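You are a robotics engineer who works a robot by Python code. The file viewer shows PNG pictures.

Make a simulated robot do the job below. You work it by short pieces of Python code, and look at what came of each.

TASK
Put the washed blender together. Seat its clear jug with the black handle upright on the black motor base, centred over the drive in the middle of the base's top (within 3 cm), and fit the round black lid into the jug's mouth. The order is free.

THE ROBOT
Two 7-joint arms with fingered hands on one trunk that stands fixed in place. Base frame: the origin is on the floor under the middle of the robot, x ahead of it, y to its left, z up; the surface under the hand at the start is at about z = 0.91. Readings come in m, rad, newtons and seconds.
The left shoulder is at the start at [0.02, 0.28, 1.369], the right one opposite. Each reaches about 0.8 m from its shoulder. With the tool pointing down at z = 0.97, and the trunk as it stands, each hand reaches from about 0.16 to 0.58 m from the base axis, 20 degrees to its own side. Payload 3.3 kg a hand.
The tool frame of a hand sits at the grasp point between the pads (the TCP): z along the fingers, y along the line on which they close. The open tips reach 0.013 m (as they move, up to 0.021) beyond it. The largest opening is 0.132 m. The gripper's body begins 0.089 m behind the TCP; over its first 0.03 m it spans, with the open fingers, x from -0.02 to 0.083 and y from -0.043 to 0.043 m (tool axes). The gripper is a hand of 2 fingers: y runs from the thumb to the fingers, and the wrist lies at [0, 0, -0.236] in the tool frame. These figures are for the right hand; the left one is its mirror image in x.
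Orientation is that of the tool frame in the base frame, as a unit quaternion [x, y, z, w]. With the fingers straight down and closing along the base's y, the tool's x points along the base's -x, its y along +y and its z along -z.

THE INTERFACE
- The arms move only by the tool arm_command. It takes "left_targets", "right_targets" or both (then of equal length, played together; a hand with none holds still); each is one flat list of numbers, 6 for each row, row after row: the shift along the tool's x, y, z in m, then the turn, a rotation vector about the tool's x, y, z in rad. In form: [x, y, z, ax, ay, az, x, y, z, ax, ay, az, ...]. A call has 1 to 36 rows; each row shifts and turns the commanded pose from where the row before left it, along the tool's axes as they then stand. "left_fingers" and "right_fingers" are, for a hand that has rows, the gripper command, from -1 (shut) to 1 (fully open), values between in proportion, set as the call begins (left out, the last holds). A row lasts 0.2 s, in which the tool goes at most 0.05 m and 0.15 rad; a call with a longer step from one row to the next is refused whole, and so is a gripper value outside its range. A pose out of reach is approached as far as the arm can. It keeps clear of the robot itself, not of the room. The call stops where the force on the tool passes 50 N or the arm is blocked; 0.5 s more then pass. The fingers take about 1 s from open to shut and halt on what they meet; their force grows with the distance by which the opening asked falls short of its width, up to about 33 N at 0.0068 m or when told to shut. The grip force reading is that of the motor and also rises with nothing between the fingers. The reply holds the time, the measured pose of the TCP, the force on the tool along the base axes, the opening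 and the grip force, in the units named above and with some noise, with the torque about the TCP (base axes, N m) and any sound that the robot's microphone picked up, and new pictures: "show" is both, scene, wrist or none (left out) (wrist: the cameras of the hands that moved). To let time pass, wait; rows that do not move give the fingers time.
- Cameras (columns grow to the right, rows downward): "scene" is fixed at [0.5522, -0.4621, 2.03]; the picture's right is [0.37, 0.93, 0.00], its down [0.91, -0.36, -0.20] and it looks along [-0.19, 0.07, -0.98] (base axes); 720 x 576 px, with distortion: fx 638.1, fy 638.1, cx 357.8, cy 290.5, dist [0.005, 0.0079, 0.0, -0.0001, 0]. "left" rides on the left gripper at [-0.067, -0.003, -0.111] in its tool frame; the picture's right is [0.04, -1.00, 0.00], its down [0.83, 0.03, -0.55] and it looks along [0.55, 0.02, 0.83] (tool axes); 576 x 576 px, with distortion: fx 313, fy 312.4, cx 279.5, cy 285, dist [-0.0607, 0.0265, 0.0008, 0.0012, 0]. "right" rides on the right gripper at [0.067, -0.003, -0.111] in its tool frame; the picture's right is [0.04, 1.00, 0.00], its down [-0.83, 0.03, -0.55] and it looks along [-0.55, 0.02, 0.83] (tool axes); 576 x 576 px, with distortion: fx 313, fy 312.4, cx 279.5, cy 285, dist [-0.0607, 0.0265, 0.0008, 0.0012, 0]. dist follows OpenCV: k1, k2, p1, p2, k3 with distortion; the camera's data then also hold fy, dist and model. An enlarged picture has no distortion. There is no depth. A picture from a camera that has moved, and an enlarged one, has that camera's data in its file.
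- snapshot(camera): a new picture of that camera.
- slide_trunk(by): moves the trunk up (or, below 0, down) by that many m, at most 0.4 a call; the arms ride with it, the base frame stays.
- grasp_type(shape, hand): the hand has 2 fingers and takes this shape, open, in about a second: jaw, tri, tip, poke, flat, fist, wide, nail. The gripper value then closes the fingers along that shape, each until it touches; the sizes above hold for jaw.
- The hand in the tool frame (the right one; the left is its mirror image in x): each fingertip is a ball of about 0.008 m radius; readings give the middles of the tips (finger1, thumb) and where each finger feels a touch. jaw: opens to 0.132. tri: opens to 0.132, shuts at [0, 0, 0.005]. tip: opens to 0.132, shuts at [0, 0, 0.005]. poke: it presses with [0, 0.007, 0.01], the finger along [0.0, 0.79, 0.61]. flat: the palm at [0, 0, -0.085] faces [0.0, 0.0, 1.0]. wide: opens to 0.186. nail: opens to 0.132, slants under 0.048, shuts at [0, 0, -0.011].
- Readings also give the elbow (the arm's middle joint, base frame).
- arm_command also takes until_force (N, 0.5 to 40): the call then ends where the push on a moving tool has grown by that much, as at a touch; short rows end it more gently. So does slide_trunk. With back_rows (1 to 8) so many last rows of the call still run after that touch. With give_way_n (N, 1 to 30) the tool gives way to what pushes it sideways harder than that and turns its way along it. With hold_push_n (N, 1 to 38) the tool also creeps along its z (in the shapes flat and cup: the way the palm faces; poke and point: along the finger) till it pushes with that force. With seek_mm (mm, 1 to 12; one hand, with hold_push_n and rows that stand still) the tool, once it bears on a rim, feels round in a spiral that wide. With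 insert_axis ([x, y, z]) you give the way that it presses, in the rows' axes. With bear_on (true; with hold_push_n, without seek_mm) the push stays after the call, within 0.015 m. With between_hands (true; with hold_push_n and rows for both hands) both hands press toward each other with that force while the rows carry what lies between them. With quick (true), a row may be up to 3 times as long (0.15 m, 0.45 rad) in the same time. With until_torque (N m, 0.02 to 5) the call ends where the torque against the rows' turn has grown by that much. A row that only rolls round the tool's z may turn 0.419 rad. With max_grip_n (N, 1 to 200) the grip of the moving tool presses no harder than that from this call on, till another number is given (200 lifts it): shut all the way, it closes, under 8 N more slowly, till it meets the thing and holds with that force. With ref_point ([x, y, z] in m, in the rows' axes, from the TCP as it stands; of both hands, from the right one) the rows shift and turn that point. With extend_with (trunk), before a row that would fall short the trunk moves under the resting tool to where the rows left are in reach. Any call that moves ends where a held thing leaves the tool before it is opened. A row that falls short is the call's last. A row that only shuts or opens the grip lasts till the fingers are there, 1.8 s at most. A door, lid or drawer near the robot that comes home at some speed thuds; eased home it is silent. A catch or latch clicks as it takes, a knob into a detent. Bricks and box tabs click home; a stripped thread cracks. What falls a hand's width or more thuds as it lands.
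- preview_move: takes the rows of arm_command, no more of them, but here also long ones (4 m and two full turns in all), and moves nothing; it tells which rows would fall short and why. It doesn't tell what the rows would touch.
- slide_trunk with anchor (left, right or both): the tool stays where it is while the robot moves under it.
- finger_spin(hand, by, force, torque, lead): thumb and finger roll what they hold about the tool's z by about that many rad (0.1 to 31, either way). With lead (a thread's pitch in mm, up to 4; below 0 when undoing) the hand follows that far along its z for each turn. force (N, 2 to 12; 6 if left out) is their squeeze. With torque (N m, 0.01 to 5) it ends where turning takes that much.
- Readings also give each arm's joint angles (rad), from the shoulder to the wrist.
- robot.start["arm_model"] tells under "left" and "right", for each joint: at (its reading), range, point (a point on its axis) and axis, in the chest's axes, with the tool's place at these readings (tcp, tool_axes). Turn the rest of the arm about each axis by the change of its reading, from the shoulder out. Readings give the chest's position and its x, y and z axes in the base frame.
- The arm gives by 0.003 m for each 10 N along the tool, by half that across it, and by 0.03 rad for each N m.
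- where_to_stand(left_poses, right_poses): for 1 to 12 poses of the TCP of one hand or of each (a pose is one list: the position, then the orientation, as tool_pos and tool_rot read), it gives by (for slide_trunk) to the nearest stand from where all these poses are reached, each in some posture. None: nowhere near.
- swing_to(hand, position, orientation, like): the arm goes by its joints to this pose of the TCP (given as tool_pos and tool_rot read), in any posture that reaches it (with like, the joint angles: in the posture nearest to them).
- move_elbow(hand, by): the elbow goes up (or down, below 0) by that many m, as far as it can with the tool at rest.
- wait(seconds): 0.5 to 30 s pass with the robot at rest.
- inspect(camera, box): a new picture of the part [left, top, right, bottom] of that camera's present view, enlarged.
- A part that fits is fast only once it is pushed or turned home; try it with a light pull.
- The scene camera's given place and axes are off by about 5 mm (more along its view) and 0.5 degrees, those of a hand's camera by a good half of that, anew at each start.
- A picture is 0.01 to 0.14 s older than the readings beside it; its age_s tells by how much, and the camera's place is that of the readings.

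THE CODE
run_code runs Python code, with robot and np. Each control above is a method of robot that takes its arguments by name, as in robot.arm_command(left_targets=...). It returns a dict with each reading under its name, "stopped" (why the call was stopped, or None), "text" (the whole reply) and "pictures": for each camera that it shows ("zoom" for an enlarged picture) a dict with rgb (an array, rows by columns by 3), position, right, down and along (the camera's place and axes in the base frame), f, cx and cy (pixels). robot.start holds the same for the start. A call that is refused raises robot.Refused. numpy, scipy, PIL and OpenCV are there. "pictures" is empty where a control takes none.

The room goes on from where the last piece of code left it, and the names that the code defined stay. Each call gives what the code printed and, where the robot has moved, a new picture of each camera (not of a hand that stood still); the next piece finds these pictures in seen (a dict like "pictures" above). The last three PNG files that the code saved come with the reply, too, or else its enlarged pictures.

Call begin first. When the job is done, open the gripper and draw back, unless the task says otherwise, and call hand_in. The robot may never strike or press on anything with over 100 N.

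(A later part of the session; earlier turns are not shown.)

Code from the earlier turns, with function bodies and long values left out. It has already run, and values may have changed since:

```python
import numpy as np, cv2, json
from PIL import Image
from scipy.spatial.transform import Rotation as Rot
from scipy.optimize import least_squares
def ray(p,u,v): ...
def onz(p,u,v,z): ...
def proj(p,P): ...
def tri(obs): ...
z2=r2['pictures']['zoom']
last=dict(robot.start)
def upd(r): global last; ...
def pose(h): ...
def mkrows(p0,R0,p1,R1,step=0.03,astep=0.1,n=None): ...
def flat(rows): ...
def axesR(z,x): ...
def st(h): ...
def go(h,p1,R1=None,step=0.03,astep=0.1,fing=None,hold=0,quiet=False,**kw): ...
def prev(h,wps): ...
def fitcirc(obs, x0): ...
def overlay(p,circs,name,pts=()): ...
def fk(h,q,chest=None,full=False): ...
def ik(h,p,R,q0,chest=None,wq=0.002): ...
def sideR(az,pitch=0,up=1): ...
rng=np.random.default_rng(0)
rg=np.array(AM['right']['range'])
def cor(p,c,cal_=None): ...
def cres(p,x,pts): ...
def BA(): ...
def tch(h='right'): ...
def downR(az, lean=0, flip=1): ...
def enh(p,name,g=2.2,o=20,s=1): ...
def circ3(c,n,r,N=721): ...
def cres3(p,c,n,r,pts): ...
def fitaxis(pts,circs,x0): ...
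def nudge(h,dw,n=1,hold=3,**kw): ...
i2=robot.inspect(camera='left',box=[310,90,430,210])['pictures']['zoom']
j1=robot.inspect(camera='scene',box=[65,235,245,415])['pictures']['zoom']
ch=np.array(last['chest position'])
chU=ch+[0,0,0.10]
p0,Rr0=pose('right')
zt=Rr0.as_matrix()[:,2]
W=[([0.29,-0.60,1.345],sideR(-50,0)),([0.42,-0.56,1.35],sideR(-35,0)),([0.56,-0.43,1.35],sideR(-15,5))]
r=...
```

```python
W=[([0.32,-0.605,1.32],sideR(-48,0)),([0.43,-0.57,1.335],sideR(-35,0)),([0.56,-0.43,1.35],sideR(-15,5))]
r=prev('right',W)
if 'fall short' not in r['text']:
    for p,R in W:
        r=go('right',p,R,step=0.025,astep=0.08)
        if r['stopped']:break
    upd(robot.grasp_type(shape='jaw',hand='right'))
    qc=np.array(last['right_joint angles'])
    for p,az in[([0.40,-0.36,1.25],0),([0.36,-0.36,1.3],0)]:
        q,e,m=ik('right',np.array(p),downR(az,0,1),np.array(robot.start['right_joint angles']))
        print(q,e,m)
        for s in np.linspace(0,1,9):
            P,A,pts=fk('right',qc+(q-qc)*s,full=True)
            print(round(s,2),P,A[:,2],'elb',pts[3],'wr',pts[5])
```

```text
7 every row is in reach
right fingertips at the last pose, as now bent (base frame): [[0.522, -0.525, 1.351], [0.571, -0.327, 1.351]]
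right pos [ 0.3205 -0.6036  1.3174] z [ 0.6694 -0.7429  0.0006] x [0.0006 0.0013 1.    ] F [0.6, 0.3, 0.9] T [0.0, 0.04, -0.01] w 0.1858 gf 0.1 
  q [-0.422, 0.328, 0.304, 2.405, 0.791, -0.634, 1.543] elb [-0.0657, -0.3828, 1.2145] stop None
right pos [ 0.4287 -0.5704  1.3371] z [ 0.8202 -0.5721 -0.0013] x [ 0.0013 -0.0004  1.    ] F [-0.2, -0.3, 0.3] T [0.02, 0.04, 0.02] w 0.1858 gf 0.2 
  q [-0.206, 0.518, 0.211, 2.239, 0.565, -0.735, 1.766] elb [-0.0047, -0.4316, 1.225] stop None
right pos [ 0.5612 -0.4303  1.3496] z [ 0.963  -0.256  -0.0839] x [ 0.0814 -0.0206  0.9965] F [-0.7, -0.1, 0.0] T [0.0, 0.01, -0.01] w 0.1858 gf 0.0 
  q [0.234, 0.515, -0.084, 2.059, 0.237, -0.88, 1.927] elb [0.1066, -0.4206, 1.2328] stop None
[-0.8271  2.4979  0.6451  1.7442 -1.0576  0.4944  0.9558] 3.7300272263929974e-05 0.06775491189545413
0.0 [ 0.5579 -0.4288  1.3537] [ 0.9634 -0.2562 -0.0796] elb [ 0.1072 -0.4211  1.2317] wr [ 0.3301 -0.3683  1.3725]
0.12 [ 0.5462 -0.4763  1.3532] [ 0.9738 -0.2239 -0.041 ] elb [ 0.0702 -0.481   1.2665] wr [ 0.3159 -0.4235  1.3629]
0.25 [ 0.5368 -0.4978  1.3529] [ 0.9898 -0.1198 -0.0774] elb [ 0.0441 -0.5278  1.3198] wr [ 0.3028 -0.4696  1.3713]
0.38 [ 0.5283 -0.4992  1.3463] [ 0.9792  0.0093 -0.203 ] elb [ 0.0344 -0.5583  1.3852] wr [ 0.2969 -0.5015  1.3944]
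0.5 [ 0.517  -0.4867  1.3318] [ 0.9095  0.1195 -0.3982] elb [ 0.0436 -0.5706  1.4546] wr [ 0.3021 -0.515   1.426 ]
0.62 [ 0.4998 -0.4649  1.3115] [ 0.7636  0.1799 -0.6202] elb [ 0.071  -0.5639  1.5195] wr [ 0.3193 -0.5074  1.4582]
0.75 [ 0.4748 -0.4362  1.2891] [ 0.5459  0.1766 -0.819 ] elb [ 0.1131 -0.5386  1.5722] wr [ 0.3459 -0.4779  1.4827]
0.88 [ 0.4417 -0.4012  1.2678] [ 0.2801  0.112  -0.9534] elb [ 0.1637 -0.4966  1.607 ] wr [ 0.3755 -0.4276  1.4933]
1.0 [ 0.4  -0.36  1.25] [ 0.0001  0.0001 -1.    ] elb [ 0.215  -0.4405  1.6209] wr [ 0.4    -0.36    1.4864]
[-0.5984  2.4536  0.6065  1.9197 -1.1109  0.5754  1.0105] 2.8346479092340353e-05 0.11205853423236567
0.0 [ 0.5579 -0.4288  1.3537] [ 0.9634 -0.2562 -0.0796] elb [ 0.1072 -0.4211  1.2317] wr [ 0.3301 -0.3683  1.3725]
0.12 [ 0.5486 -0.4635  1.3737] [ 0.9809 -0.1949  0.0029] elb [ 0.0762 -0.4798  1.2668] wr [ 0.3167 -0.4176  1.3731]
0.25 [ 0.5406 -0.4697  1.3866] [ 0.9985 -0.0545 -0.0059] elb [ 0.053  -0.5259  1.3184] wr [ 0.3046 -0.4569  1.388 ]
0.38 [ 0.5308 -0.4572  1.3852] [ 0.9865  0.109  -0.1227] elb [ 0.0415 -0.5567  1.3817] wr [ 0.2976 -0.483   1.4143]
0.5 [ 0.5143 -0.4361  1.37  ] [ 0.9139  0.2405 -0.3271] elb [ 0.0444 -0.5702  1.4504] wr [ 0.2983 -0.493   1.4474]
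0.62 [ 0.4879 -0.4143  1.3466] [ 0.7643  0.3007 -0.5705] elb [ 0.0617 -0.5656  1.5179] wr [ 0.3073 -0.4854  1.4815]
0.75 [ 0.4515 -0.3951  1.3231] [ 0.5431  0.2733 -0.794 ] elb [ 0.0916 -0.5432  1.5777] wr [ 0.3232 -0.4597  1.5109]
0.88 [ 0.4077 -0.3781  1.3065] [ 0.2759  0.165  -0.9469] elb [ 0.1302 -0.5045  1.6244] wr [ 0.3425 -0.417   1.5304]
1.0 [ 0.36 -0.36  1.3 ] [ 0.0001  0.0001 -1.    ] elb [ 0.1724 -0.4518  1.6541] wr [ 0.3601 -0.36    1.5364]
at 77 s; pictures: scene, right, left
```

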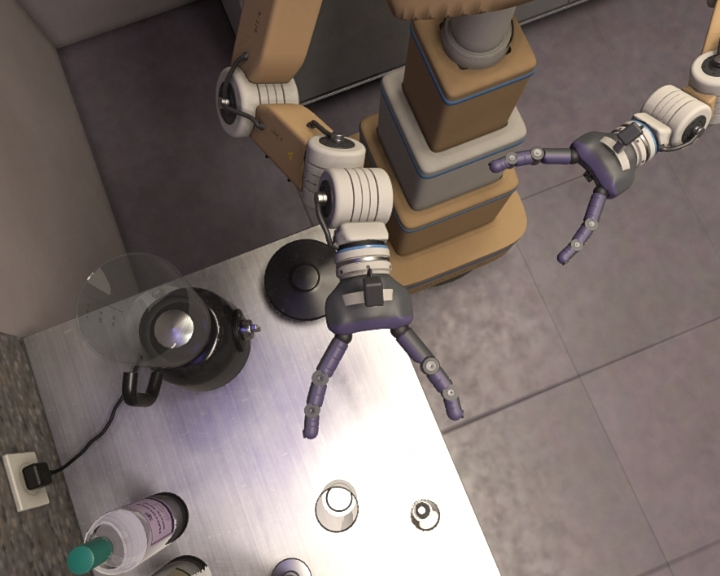

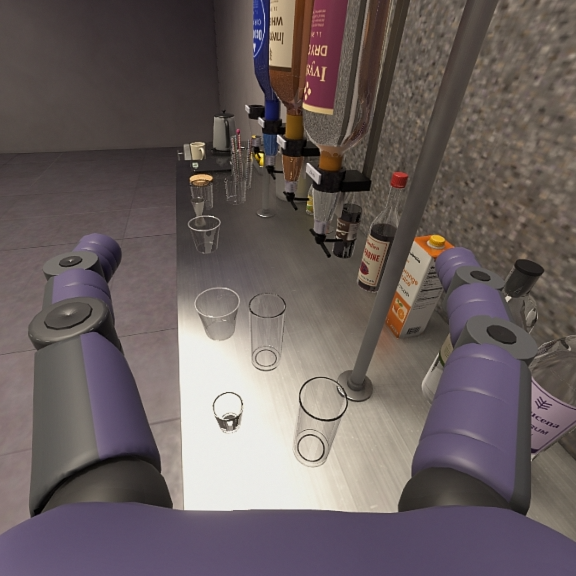

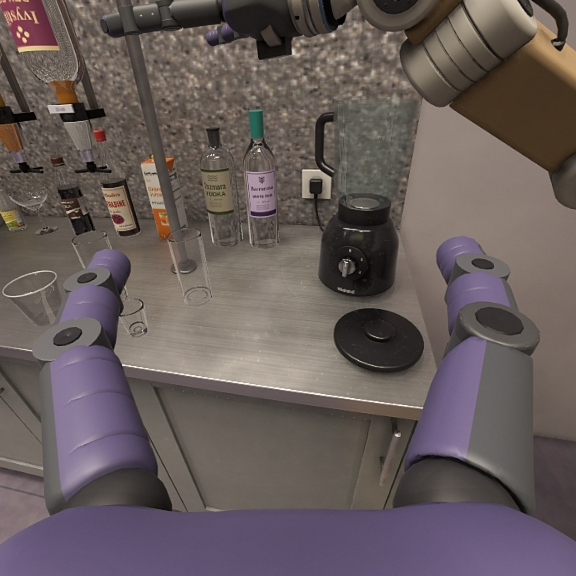

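```python
qc=np.array(last['right_joint angles'])
qT,e,m=ik('right',np.array([0.36,-0.37,1.33]),downR(0,0,1),np.array(robot.start['right_joint angles']));print(qT,e,m)
for s in (0.25,0.5,0.75,1.0):
    q=qc+(qT-qc)*s;P,A=fk('right',q)
    try:
        upd(robot.swing_to(hand='right',position=P.tolist(),orientation=Rot.from_matrix(A).as_quat().tolist(),like=q.tolist()))
    except robot.Refused as ex:
        print(s,ex);break
    print(q);st('right')
    if np.abs(np.array(last['right_joint angles'])-q).max()>0.9:break
```

```text
[-0.5164  2.4785  0.5662  1.8673 -1.1456  0.6661  0.9383] 3.119885232085501e-05 0.0871528470609193
[ 0.0464  1.0059  0.08    2.0111 -0.1094 -0.492   1.6813]
right pos [ 0.5443 -0.4673  1.3917] z [ 0.9993 -0.036   0.0008] x [0.0286 0.8059 0.5914] F [0.2, 0.5, -1.1] T [-0.05, 0.02, 0.05] w 0.1319 gf 0.1 
  q [0.058, 1.239, -0.148, 2.033, 0.124, -0.508, 1.813] elb [0.0508, -0.5518, 1.3776] stop None
[-0.1412  1.4967  0.2421  1.9632 -0.4548 -0.1059  1.4337]
right pos [ 0.5156 -0.4388  1.3772] z [ 0.9088  0.2622 -0.3245] x [-0.3193  0.9378 -0.1362] F [0.1, 0.4, 0.1] T [0.01, 0.0, -0.01] w 0.1319 gf 0.0 
  q [-0.162, 1.456, 0.304, 1.983, -0.497, -0.119, 1.415] elb [0.0428, -0.5703, 1.4485] stop None
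[-0.3288  1.9876  0.4041  1.9152 -0.8002  0.2801  1.186 ]
right pos [ 0.4495 -0.4066  1.3433] z [ 0.538   0.2724 -0.7977] x [-0.7919  0.4875 -0.3676] F [-0.3, -0.1, 0.6] T [0.01, -0.01, 0.02] w 0.1319 gf 0.0 
  q [-0.291, 1.991, 0.377, 1.936, -0.798, 0.278, 1.201] elb [0.0813, -0.5424, 1.5904] stop None
[-0.5164  2.4785  0.5662  1.8673 -1.1456  0.6661  0.9383]
right pos [ 0.3604 -0.3694  1.3333] z [-0.002  0.008 -1.   ] x [-1.    -0.     0.002] F [-0.2, -0.2, -0.4] T [-0.03, 0.0, -0.02] w 0.1319 gf 0.0 
  q [-0.489, 2.482, 0.553, 1.887, -1.131, 0.681, 0.955] elb [0.1527, -0.4482, 1.6768] stop None
at 84 s; pictures: scene, right
```

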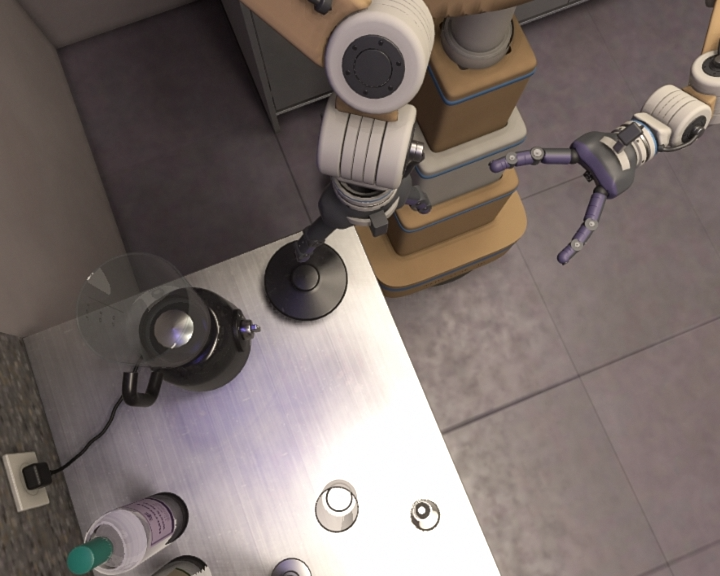

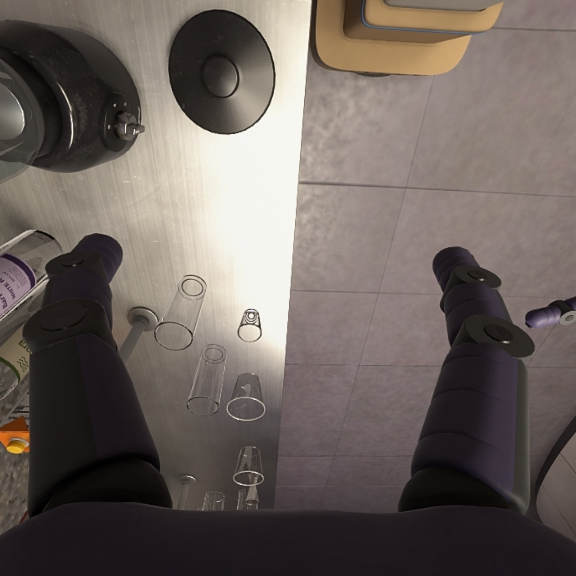

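```python
xj=fitaxis([(j1,'s',.0324,416,300)],[(j1,'s',.2068,.0698,[(107,262),(476,235),(300,56),(280,421),(143,135),(420,358)]),(j1,'s',.0323,.051,[(308,300),(425,191),(537,300)]),(i2,'l',.0323,.051,[(149,268),(425,266),(290,243)]),(i2,'l',0,.051,[(146,357),(285,382)])],[.33,-.654,1.062,0,0]);print(xj)
for az in(-50,-30):
    Rl=downR(az,0,1)
    prev('right',[([0.33,-0.52,1.335],Rl),([0.33,-0.655,1.335],Rl),([0.33,-0.655,1.28],Rl)])
prev('right',[([0.295,-0.448,1.3],downR(-45)),([0.295,-0.448,1.1],downR(-45))])
print(robot.where_to_stand(right_poses=[[0.2947,-0.448,z]+downR(-45).as_quat().tolist() for z in(0.94,1.0)])['text'])
```

```text
[ 2.2  0.3 -1.  -0.2 -0.5  0.1  0.3 -0.6  0.7  0.4  2.5  0.9  0.1 -0.3
  0.1 -0.6]
[ 0.33   -0.6563  1.0607 -0.003  -0.0025]
8 every row is in reach
right fingertips at the last pose, as now bent (base frame): [[0.386, -0.609, 1.276], [0.272, -0.705, 1.278]]
7 every row is in reach
right fingertips at the last pose, as now bent (base frame): [[0.366, -0.593, 1.276], [0.292, -0.722, 1.278]]
8 every row is in reach
right fingertips at the last pose, as now bent (base frame): [[0.347, -0.399, 1.095], [0.242, -0.504, 1.096]]
by: 0.0
at 84 s; pictures: scene
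```

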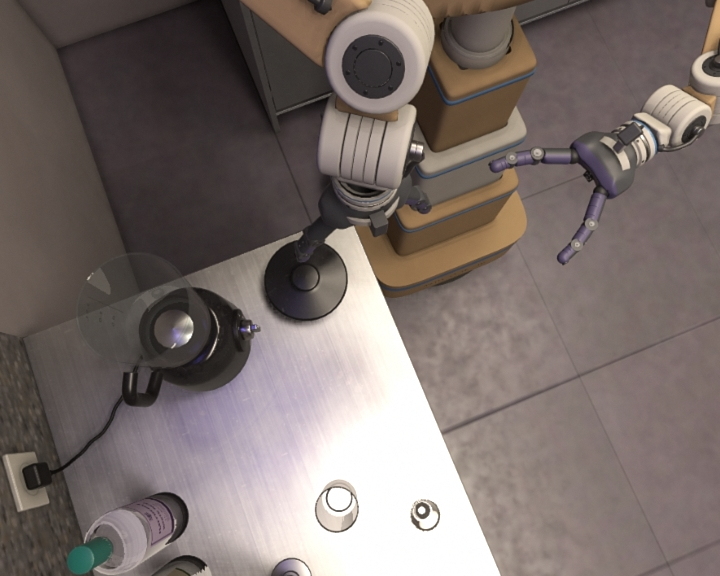

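```python
Rl=downR(-40,0,1)
go('right',[0.33,-0.52,1.34],Rl,step=0.025,astep=0.1)
go('right',[0.33,-0.655,1.335],Rl,step=0.02,hold=2)
k0=robot.snapshot(camera='right')['pictures']['right']
enh(k0,'k0.png',1.8,10,2)
k1=robot.inspect(camera='left',box=[295,60,455,220])['pictures']['zoom'];enh(k1,'k1.png',1.8,10,1.5)
```

```text
right pos [ 0.3295 -0.5197  1.3415] z [ 0.0043 -0.0058 -1.    ] x [-0.7674  0.6411 -0.007 ] F [0.1, 0.3, -0.2] T [-0.01, -0.04, 0.0] w 0.1319 gf 0.0 
  q [-0.319, 2.327, 0.195, 1.628, -1.288, 0.686, 1.061] elb [0.1084, -0.4873, 1.659] stop None
right pos [ 0.3297 -0.6553  1.3351] z [-0.0065 -0.0061 -1.    ] x [-0.7646  0.6446  0.001 ] F [0.2, -0.3, -0.3] T [0.03, -0.04, 0.05] w 0.1319 gf 0.1 
  q [-0.639, 2.393, -0.147, 0.955, -1.145, 1.04, 0.56] elb [0.1699, -0.4808, 1.6265] stop None
at 89 s; pictures: scene, right, k0.png, k1.png
```

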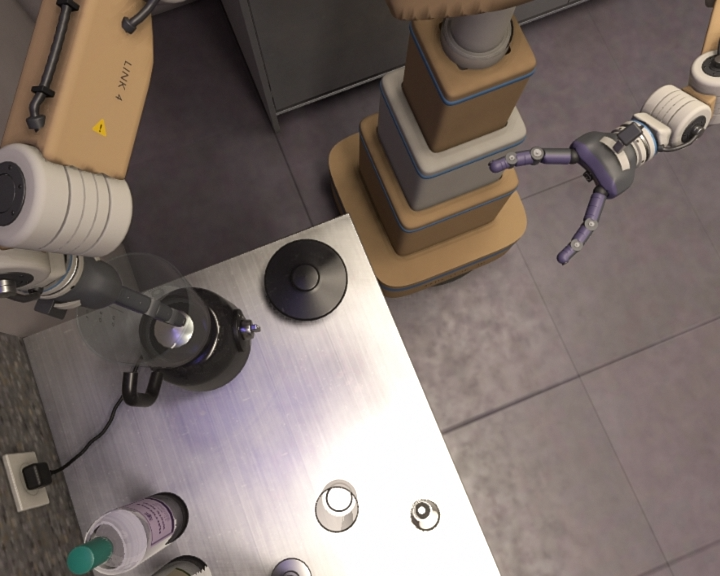

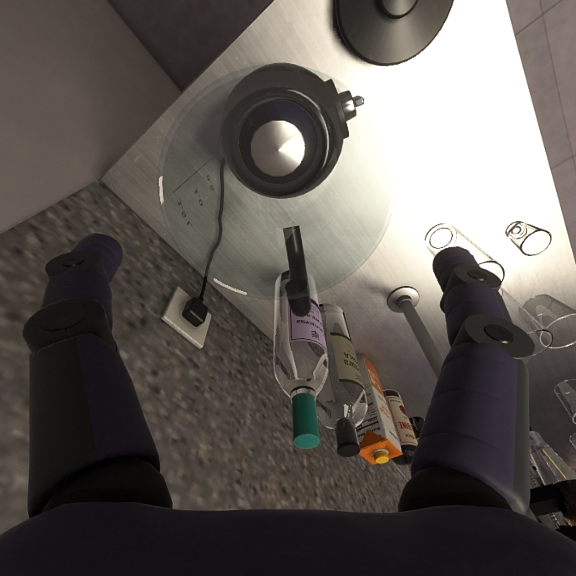

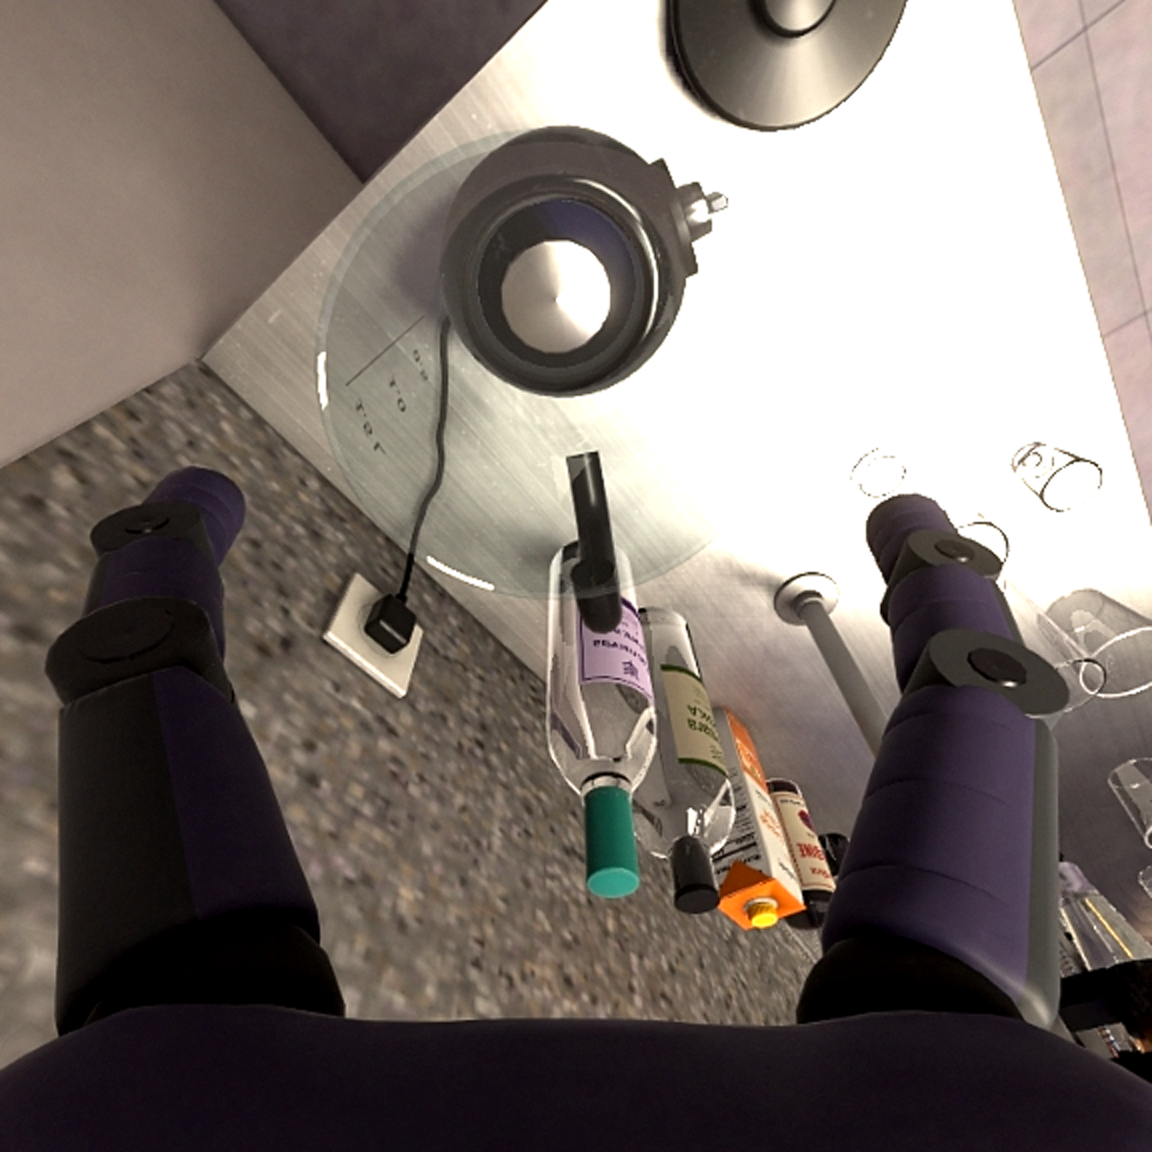

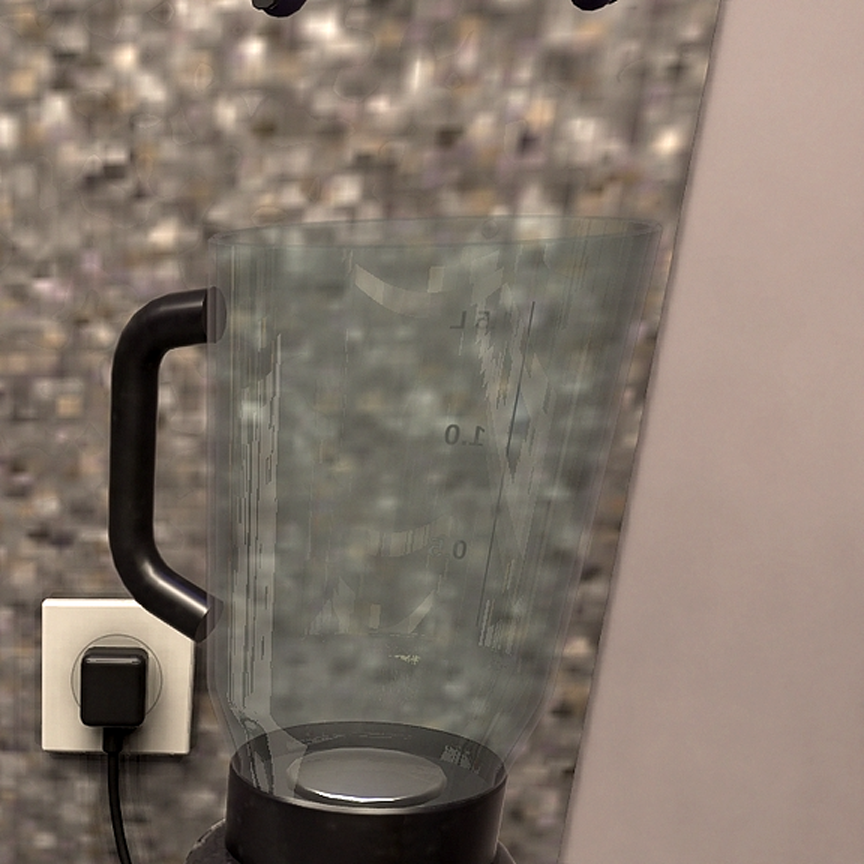

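```python
k2=robot.inspect(camera='right',box=[145,50,405,310])['pictures']['zoom']
k0c=cor(k0,'r')
obs=[(k0c,[(158.2,182),(171,249.5),(214,284),(262,299.5),(330,287),(190,103.5),(240,68.5),(392,195)]),(cor(k1,'l'),[(208/1.5,240/1.5),(662/1.5,228/1.5),(430/1.5,217/1.5),(430/1.5,250/1.5)]),(cor(j1,'s'),[(107,262),(476,235),(300,56),(280,421)])]
rim,e=fitcirc(obs,[.33,-.655,1.268,.07]);print(rim,e)
print(fitcirc(obs[:1],[.33,-.655,1.268,.07]))
print('blade',onz(k0c,278,149.5,1.0935))
overlay(cor(k2,'r'),[rim],'k2.png')
go('right',[0.31,-0.47,1.335],Rl,step=0.025)
```

```text
[ 0.3286 -0.6585  1.2642  0.0698] [-1.2  3.4  0.5  0.1 -0.3 -1.3  1.2 -1.2  0.2 -0.1  0.7  0.7 -1.6  0.7
  0.3 -0.2]
(array([ 0.2809, -0.6165,  1.4441, -0.0001]), array([-0.,  0., -0., -0., -0., -0.,  0., -0.]))
blade [ 0.3276 -0.6579  1.0935]
right pos [ 0.3087 -0.471   1.3353] z [ 0.0021  0.0056 -1.    ] x [-0.7646  0.6446  0.0021] F [0.1, 0.5, -0.1] T [-0.02, -0.01, 0.03] w 0.1319 gf 0.1 
  q [-0.218, 2.313, 0.225, 1.897, -1.232, 0.654, 1.314] elb [0.0902, -0.4912, 1.6649] stop None
at 92 s; pictures: scene, right, k2.png
```

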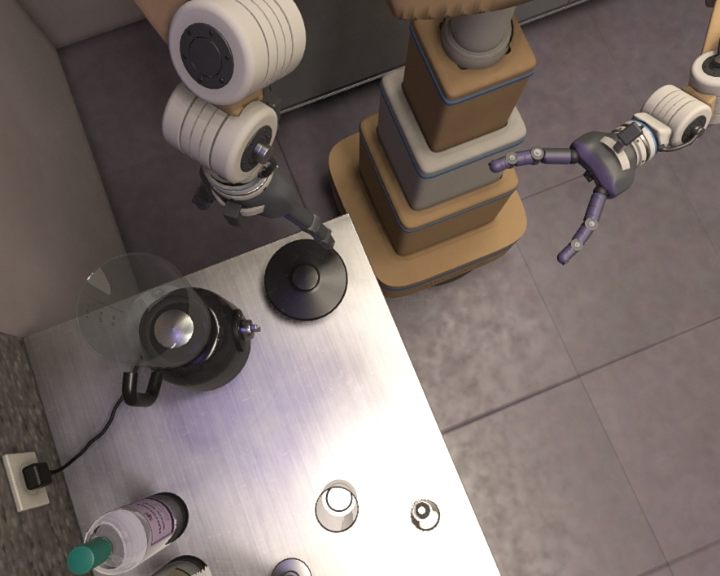

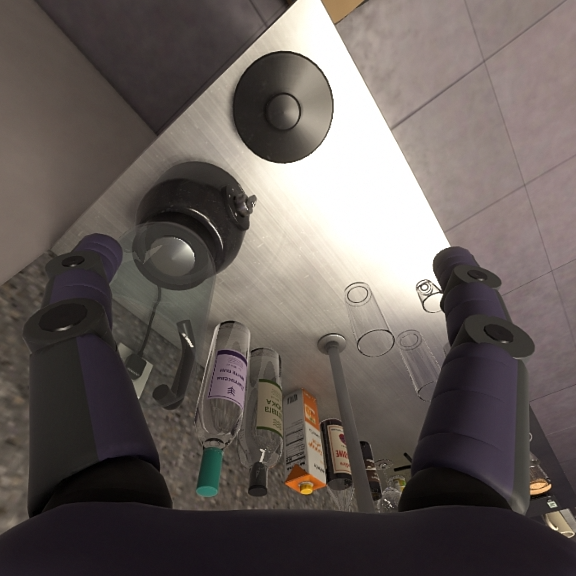

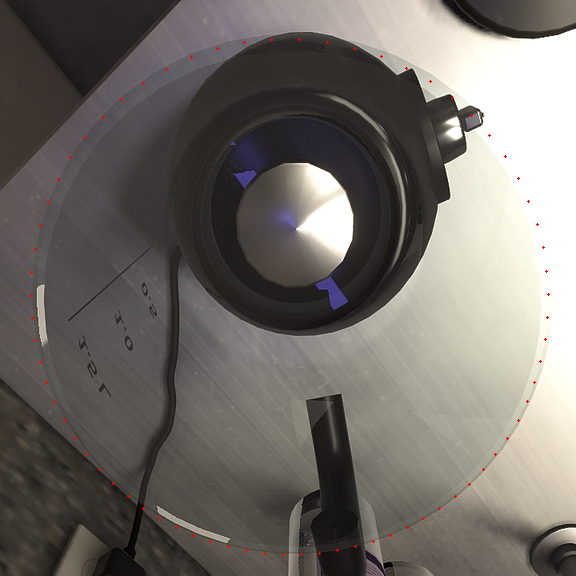

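```python
def fitxy(p,pts,z,r_,x0):
    s=least_squares(lambda x:np.array(cres(p,np.array([x[0],x[1],z,r_]),pts))*1000,x0,x_scale=.01);return s.x,s.fun.round(1)
kp=[(33,300),(217,40),(300,553),(549,310),(100,113),(86,456),(485,470),(165,65)]
for z in(1.264,1.267):print(z,fitxy(cor(k2,'r'),kp,z,.0698,[.33,-.657]))
K=np.array([0.2947,-0.448])
go('right',[K[0],K[1],1.25],Rl,step=0.025,fing=0.2)
upd(robot.slide_trunk(by=-0.2));st('right');print(last['chest position'])
r=prev('right',[([K[0],K[1],0.94],Rl)])
if 'fall short' not in r['text']:
    go('right',[K[0],K[1],0.99],Rl,step=0.015,hold=2);tch()
    m0=robot.snapshot(camera='right')['pictures']['right']
    m1=robot.inspect(camera='left',box=[325,150,475,300])['pictures']['zoom']
    m2=robot.inspect(camera='right',box=[130,50,430,350])['pictures']['zoom']
```

```text
1.264 (array([ 0.328 , -0.6577]), array([-0.5,  0.8,  0.5, -0. ,  0.3,  1.1,  0.9, -0.2]))
1.267 (array([ 0.328 , -0.6574]), array([-1.4,  0.4, -0.9, -1.4, -0.2, -0.1, -0.6, -0.6]))
right pos [ 0.2964 -0.4494  1.2499] z [-0.0044 -0.0005 -1.    ] x [-0.7702  0.6377  0.0031] F [0.5, -0.2, 0.3] T [-0.01, -0.02, -0.01] w 0.0803 gf 0.0 
  q [-0.363, 2.192, 0.236, 2.098, -1.103, 0.394, 1.501] elb [0.1099, -0.5115, 1.6272] stop None
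right pos [ 0.2956 -0.4482  1.0505] z [-0.0032 -0.0031 -1.    ] x [-0.7702  0.6377  0.0005] F [0.4, 0.5, 0.3] T [0.0, 0.02, 0.03] w 0.0803 gf 0.1 
  q [-0.344, 2.203, 0.208, 2.108, -1.077, 0.389, 1.508] elb [0.1082, -0.5128, 1.4349] stop None
[0.0047, -0.0027, 1.2743]
2 every row is in reach
right fingertips at the last pose, as now bent (base frame): [[0.326, -0.413, 0.934], [0.264, -0.486, 0.934]]
right pos [ 0.2945 -0.4481  0.9899] z [ 0.0014  0.0038 -1.    ] x [-0.7633  0.646   0.0014] F [0.3, 0.0, -0.9] T [-0.03, 0.01, 0.01] w 0.0803 gf 0.0 
  q [-0.527, 2.143, 0.197, 2.114, -0.969, 0.209, 1.524] elb [0.1313, -0.5228, 1.3997] stop None
w 0.0803 gf 0.0 tips [[0.0, 0.0475, 0.0048], [-0.0001, -0.0486, 0.0055]] touch None F [0.43, -0.08, 0.04] [0.3, 0.0, -0.9] T [-0.03, 0.01, 0.01] None
at 98 s; pictures: scene, right, left, 135_zoom.png, 136_zoom.png
```

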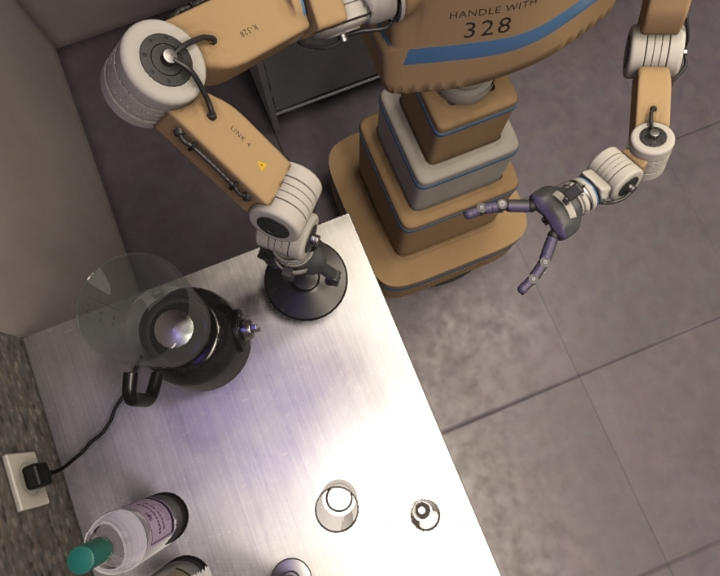

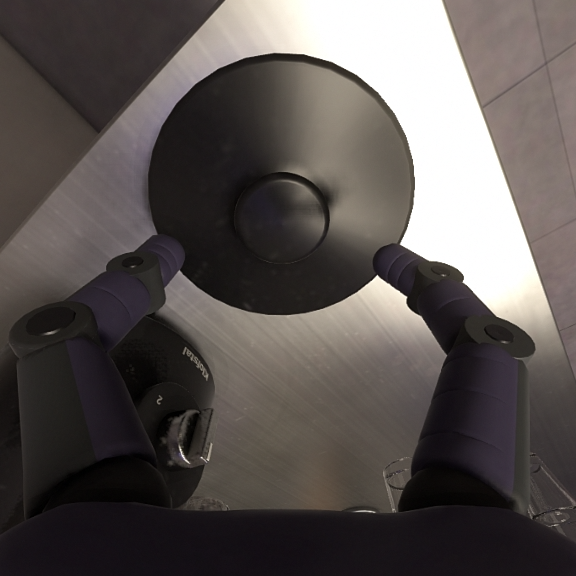

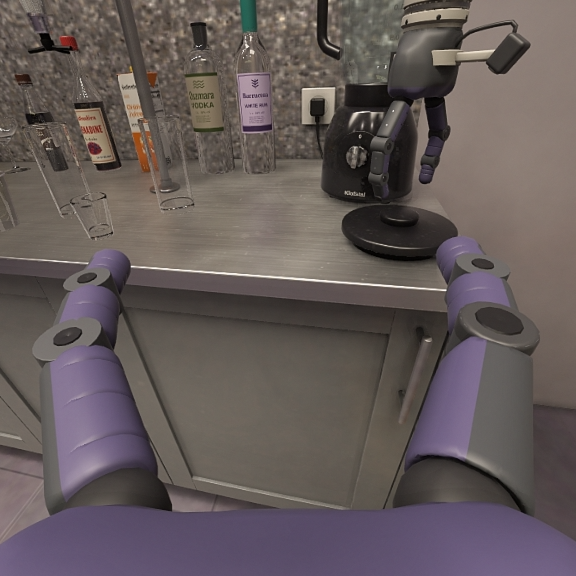

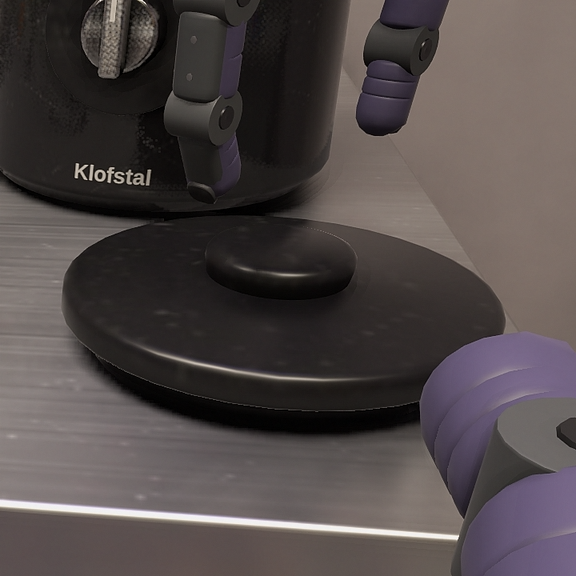

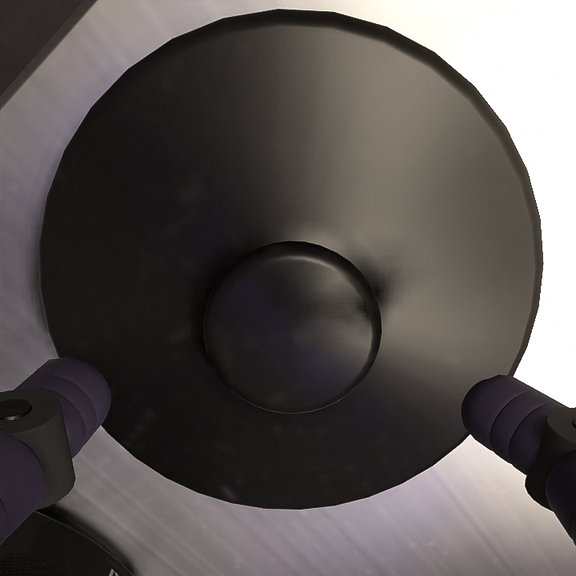

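```python
m2c=cor(m2,'r');print(m2['f'])
pR,RR=pose('right');tw=np.array([pR+RR.apply(t) for t in last['right_fingertips']])
print('tips proj',proj(m2c,tw),proj(m2,tw),'left cam',proj(cor(m1,'l'),tw))
print(fitxy(m2c,[(203,322),(381,328),(292,241),(290,413)],0.944,0.0245,[.295,-.448]))
print(fitcirc([(m2c,[(203,322),(381,328),(292,241),(290,413)]),(cor(m1,'l'),[(205,255),(356,264)]),(cor(z2,'s'),[(491,167),(575,167),(533,126),(533,207)])],[.295,-.448,.944,.025]))
lidc,e=fitcirc([(m2c,[(40,260),(542,262),(290,9),(290,509),(110,80),(500,130),(440,462)]),(cor(m1,'l'),[(62,295),(505,322)]),(cor(z2,'s'),[(415,175),(657,172),(536,291),(545,55)])],[.295,-.448,.93,.074]);print(lidc,e)
```

```text
580.8
tips proj [[499.5885 420.4238]
 [ 66.974  403.0609]] [[491.3957 431.2495]
 [ 74.9229 414.8893]] left cam [[210.4135 167.5861]
 [378.2583 109.5412]]
(array([ 0.2941, -0.4459]), array([0.2, 0.2, 0.5, 0.8]))
(array([ 0.2941, -0.4472,  0.9434,  0.0251]), array([-1.3,  0.8,  0.6, -0.1, -0.3,  0.1,  1.2, -0.9, -0.3,  0.1]))
[ 0.2944 -0.4473  0.9299  0.0737] [-1.6  0.3  0.3 -0.1  0.5 -1.2  0.8  0.1  0.9  0.2 -0.3  0.1 -0.2]
at 98 s; pictures: none, as the robot has not moved
```

```python
K=np.array([0.2942,-0.4470])
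go('right',[K[0],K[1],0.968],Rl,step=0.008,fing=0.0,hold=3,max_grip_n=20);tch()
r=go('right',[K[0],K[1],0.941],Rl,step=0.0015,until_force=2.5);tch()
n1=robot.inspect(camera='left',box=[345,160,455,270])['pictures']['zoom'];enh(n1,'n1.png',2,5,1.4)
```

```text
right pos [ 0.294  -0.4474  0.9683] z [ 0.0014  0.0038 -1.    ] x [-0.7633  0.646   0.0014] F [0.5, -0.7, 0.4] T [-0.01, 0.0, -0.01] w 0.0655 gf 0.1 
  q [-0.616, 2.138, 0.206, 2.098, -0.92, 0.155, 1.522] elb [0.1401, -0.5242, 1.3891] stop None
w 0.0655 gf 0.1 tips [[-0.0002, 0.0397, 0.0042], [0.0004, -0.0426, 0.0049]] touch None F [0.07, -0.46, -0.09] [0.5, -0.7, 0.4] T [-0.01, 0.0, -0.01] None
right pos [ 0.294  -0.4476  0.9484] z [-0.0007 -0.0019 -1.    ] x [-0.7646  0.6446 -0.0007] F [-0.4, 0.5, -0.5] T [0.03, 0.0, -0.03] w 0.0662 gf 0.0 
  q [-0.702, 2.149, 0.222, 2.077, -0.878, 0.115, 1.524] elb [0.1499, -0.522, 1.382] stop stopped in row 15 (right hand): the force on the tool changed by as much as was asked; the commanded pose now lies on the row's line, as far along as the tool got
w 0.0662 gf 0.0 tips [[0.0002, 0.0408, 0.0051], [0.0004, -0.0426, 0.0049]] touch None F [0.07, -0.46, -0.09] [-0.4, 0.5, -0.5] T [0.03, 0.0, -0.03] stopped in row 15 (right hand): the force on the tool changed by as much as was asked; the commanded pose now lies on the row's line, as far along as the tool got
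at 103 s; pictures: scene, right, left, n1.png
```

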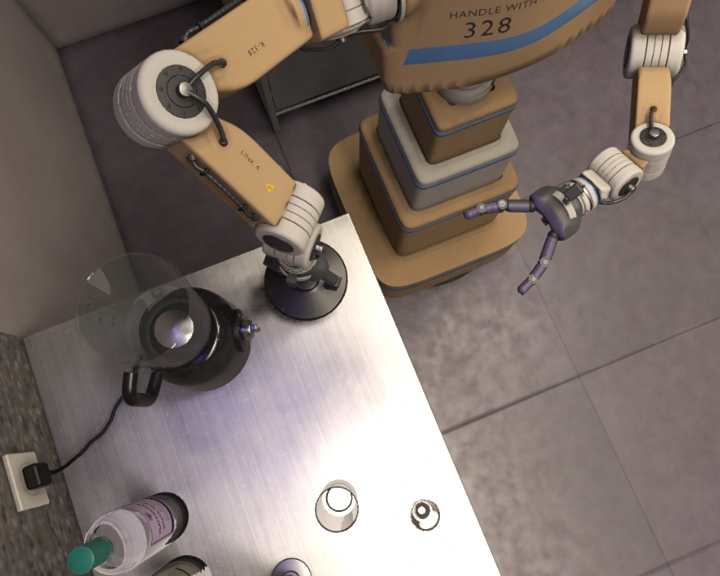

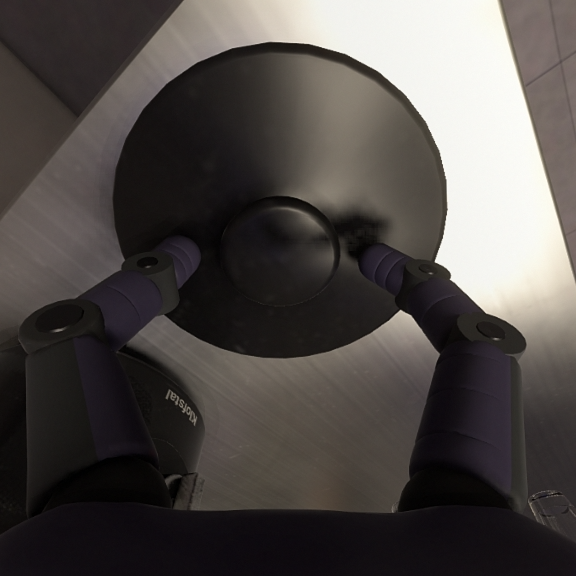

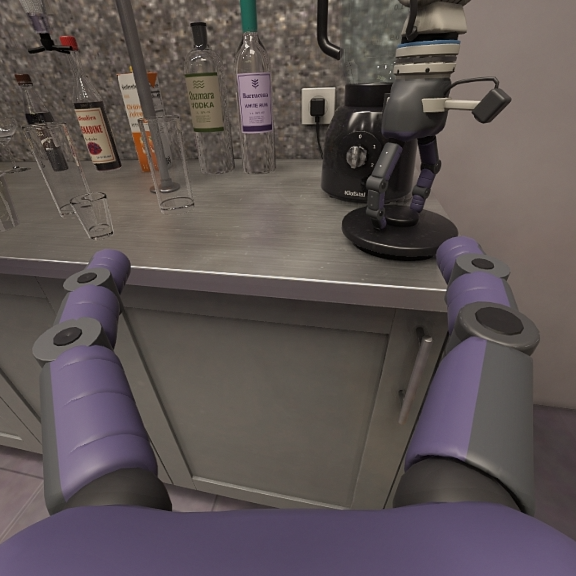

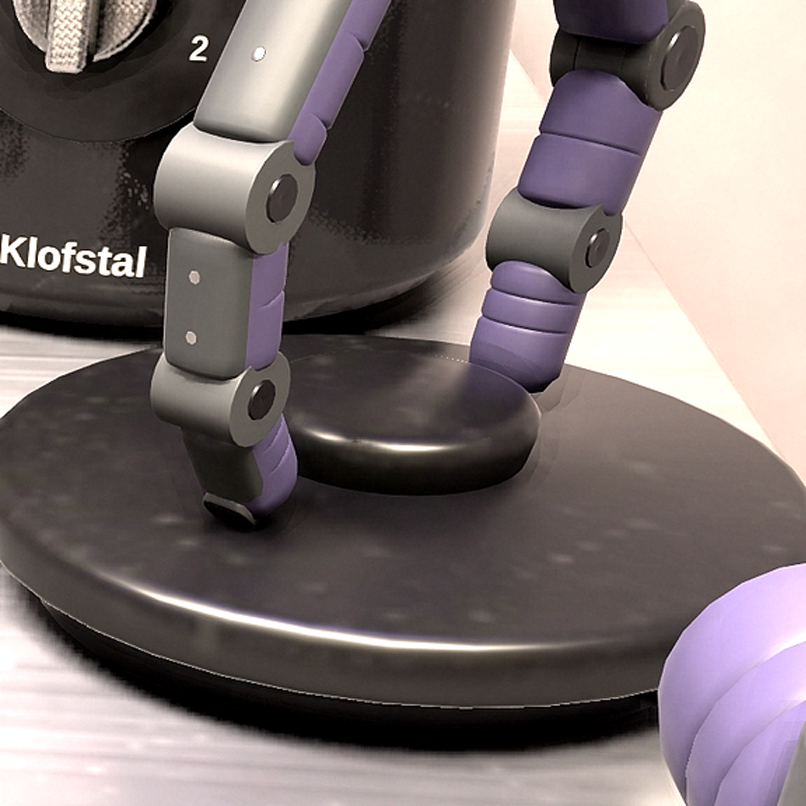

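```python
n0=robot.snapshot(camera='right')['pictures']['right']
upd(robot.arm_command(right_targets=[0]*6*6,right_fingers=-1,max_grip_n=7));tch()
upd(robot.arm_command(right_targets=[0]*6*4,right_fingers=-1,max_grip_n=18));tch();st('right')
n2=robot.snapshot(camera='right')['pictures']['right'];pickpose=pose('right')
p0,_=pose('right')
go('right',p0+[0,0,0.02],Rl,step=0.003,hold=4);tch()
n3=robot.snapshot(camera='right')['pictures']['right']
Image.fromarray(np.hstack([n2['rgb'],n3['rgb']])).save('cmp.png')
n4=robot.inspect(camera='left',box=[330,140,470,280])['pictures']['zoom'];enh(n4,'n4.png',2,5,1.4)
```

```text
w 0.0473 gf 6.8 tips [[0.0003, 0.0319, 0.0049], [0.0001, -0.0319, 0.0037]] touch [[0.0009, 0.0264, 0.0061], [-0.0011, -0.0253, 0.0035]] F [0.11, -0.09, 0.09] [0.5, 0.5, -0.1] T [0.07, 0.0, -0.04] None
w 0.0459 gf 18.1 tips [[-0.0005, 0.0317, 0.0051], [-0.0001, -0.0295, 0.0038]] touch [[0.0007, 0.0256, 0.0051], [-0.0008, -0.0241, 0.0042]] F [-0.29, -0.19, 0.01] [-0.3, 0.0, 0.1] T [0.01, 0.01, -0.01] None
right pos [ 0.294  -0.4477  0.9483] z [ 0.0019 -0.0007 -1.    ] x [-0.7646  0.6446 -0.0019] F [-0.3, 0.0, 0.1] T [0.01, 0.01, -0.01] w 0.0459 gf 18.1 
  q [-0.702, 2.147, 0.222, 2.077, -0.878, 0.115, 1.524] elb [0.1499, -0.522, 1.382] stop None
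right pos [ 0.2944 -0.4469  0.9699] z [-0.0007 -0.0019 -1.    ] x [-0.7703  0.6377 -0.0007] F [0.1, 0.1, -1.3] T [-0.02, 0.02, -0.04] w 0.0457 gf 17.7 
  q [-0.621, 2.15, 0.213, 2.094, -0.923, 0.162, 1.518] elb [0.1421, -0.5224, 1.3904] stop None
w 0.0457 gf 17.7 tips [[-0.0005, 0.0317, 0.0051], [-0.0001, -0.0295, 0.0038]] touch [[0.001, 0.0255, 0.0053], [-0.0006, -0.025, 0.0029]] F [0.03, -0.37, -0.67] [0.1, 0.1, -1.3] T [-0.02, 0.02, -0.04] None
at 108 s; pictures: scene, right, cmp.png, n4.png
```

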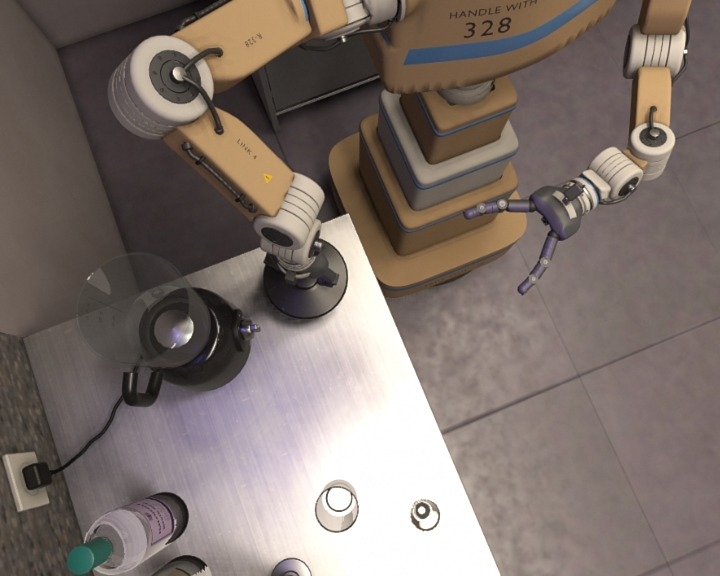

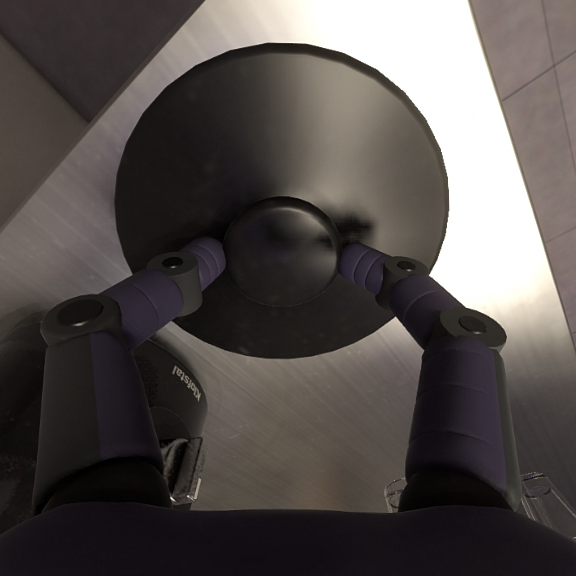

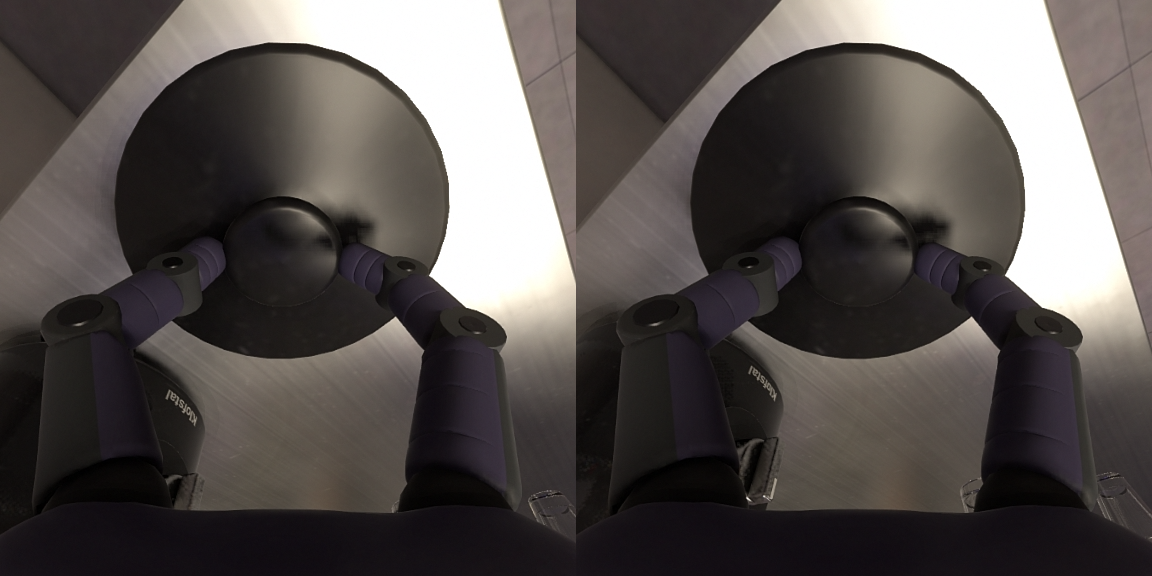

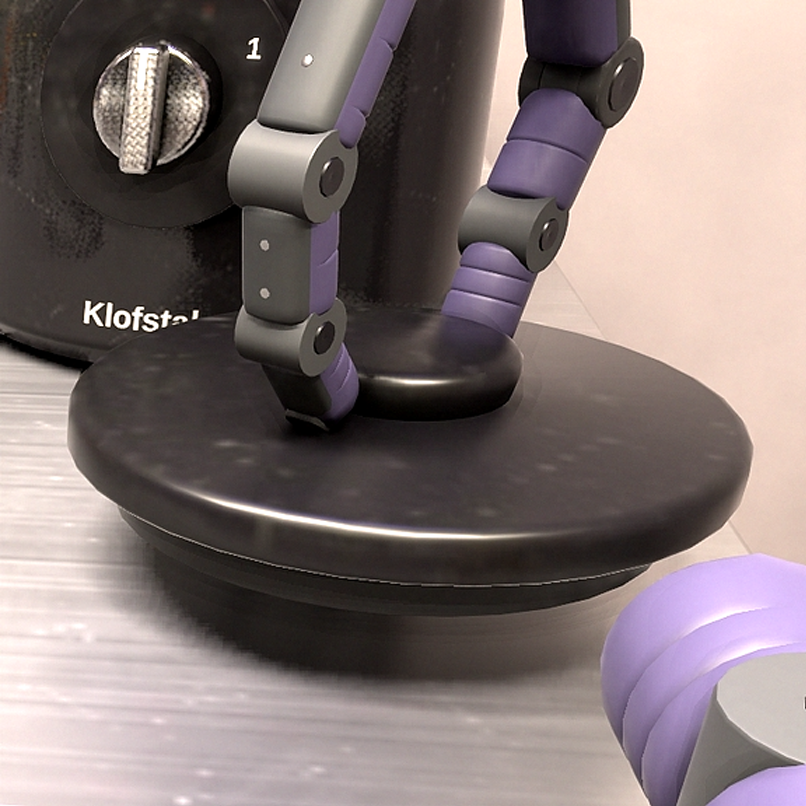

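```python
go('right',[0.294,-0.447,1.05],Rl,step=0.015);tch()
upd(robot.slide_trunk(by=0.2));st('right');tch();print(last['chest position'])
M=np.array([0.3282,-0.6574])
W=[([0.30,-0.455,1.335],Rl),([M[0],M[1],1.335],Rl)]
r=prev('right',W+[([M[0],M[1],1.285],Rl)])
if 'fall short' not in r['text'] and last['right_gripper_width']>0.04:
    for p,R in W:
        r=go('right',p,R,step=0.018,hold=2);tch()
        if r['stopped']:break
    o0=robot.snapshot(camera='right')['pictures']['right']
    o1=robot.inspect(camera='left',box=[305,30,455,180])['pictures']['zoom'];enh(o1,'o1.png',1.8,10,1.5)
    o2=robot.inspect(camera='scene',box=[40,225,220,405])['pictures']['zoom'];enh(o2,'o2.png',2.2,15,1.3)
```

```text
right pos [ 0.2938 -0.4471  1.0497] z [ 0.0019 -0.0007 -1.    ] x [-0.7662  0.6426 -0.0019] F [0.5, 0.0, -0.3] T [0.02, 0.02, -0.01] w 0.0457 gf 18.1 
  q [-0.337, 2.196, 0.206, 2.124, -1.077, 0.38, 1.525] elb [0.1093, -0.5121, 1.4293] stop None
w 0.0457 gf 18.1 tips [[-0.0005, 0.0317, 0.0051], [-0.0001, -0.0295, 0.0038]] touch [[0.0016, 0.026, 0.0051], [-0.0009, -0.0251, 0.0036]] F [0.03, -0.37, -0.67] [0.5, 0.0, -0.3] T [0.02, 0.02, -0.01] None
right pos [ 0.2954 -0.4477  1.2486] z [ 0.  0. -1.] x [-0.7662  0.6426  0.    ] F [-0.8, -0.7, -1.2] T [0.02, 0.02, -0.02] w 0.0457 gf 17.7 
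  q [-0.356, 2.21, 0.201, 2.112, -1.061, 0.386, 1.525] elb [0.1096, -0.5108, 1.632] stop None
w 0.0457 gf 17.7 tips [[-0.0005, 0.0317, 0.0051], [-0.0001, -0.0295, 0.0038]] touch [[0.0007, 0.0259, 0.0048], [-0.0012, -0.0245, 0.0043]] F [0.03, -0.37, -0.67] [-0.8, -0.7, -1.2] T [0.02, 0.02, -0.02] None
[0.0044, -0.0023, 1.473]
7 every row is in reach
right fingertips at the last pose, as now bent (base frame): [[0.347, -0.633, 1.281], [0.307, -0.68, 1.282]]
right pos [ 0.3009 -0.456   1.3348] z [ 0.0019 -0.0007 -1.    ] x [-0.7662  0.6426 -0.0019] F [0.0, 0.3, -0.5] T [0.0, 0.0, -0.01] w 0.0457 gf 17.7 
  q [-0.182, 2.33, 0.216, 1.986, -1.189, 0.651, 1.403] elb [0.084, -0.4882, 1.6706] stop None
w 0.0457 gf 17.7 tips [[-0.0005, 0.0317, 0.0051], [-0.0001, -0.0295, 0.0038]] touch [[0.0009, 0.026, 0.0046], [-0.0011, -0.0248, 0.0035]] F [0.31, -0.27, -0.6] [0.0, 0.3, -0.5] T [0.0, 0.0, -0.01] None
right pos [ 0.3265 -0.6561  1.3365] z [ 0.  0. -1.] x [-0.7662  0.6426  0.    ] F [0.0, 0.1, -1.3] T [0.0, -0.03, 0.01] w 0.0461 gf 17.9 
  q [-0.586, 2.4, -0.204, 1.025, -1.059, 1.042, 0.635] elb [0.1615, -0.4833, 1.6356] stop None
w 0.0461 gf 17.9 tips [[-0.0005, 0.0317, 0.0051], [-0.0001, -0.0295, 0.0038]] touch [[0.001, 0.0263, 0.0058], [-0.0006, -0.0246, 0.0045]] F [0.07, 0.05, -0.93] [0.0, 0.1, -1.3] T [0.0, -0.03, 0.01] None
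at 119 s; pictures: scene, right, left, o1.png, o2.png
```

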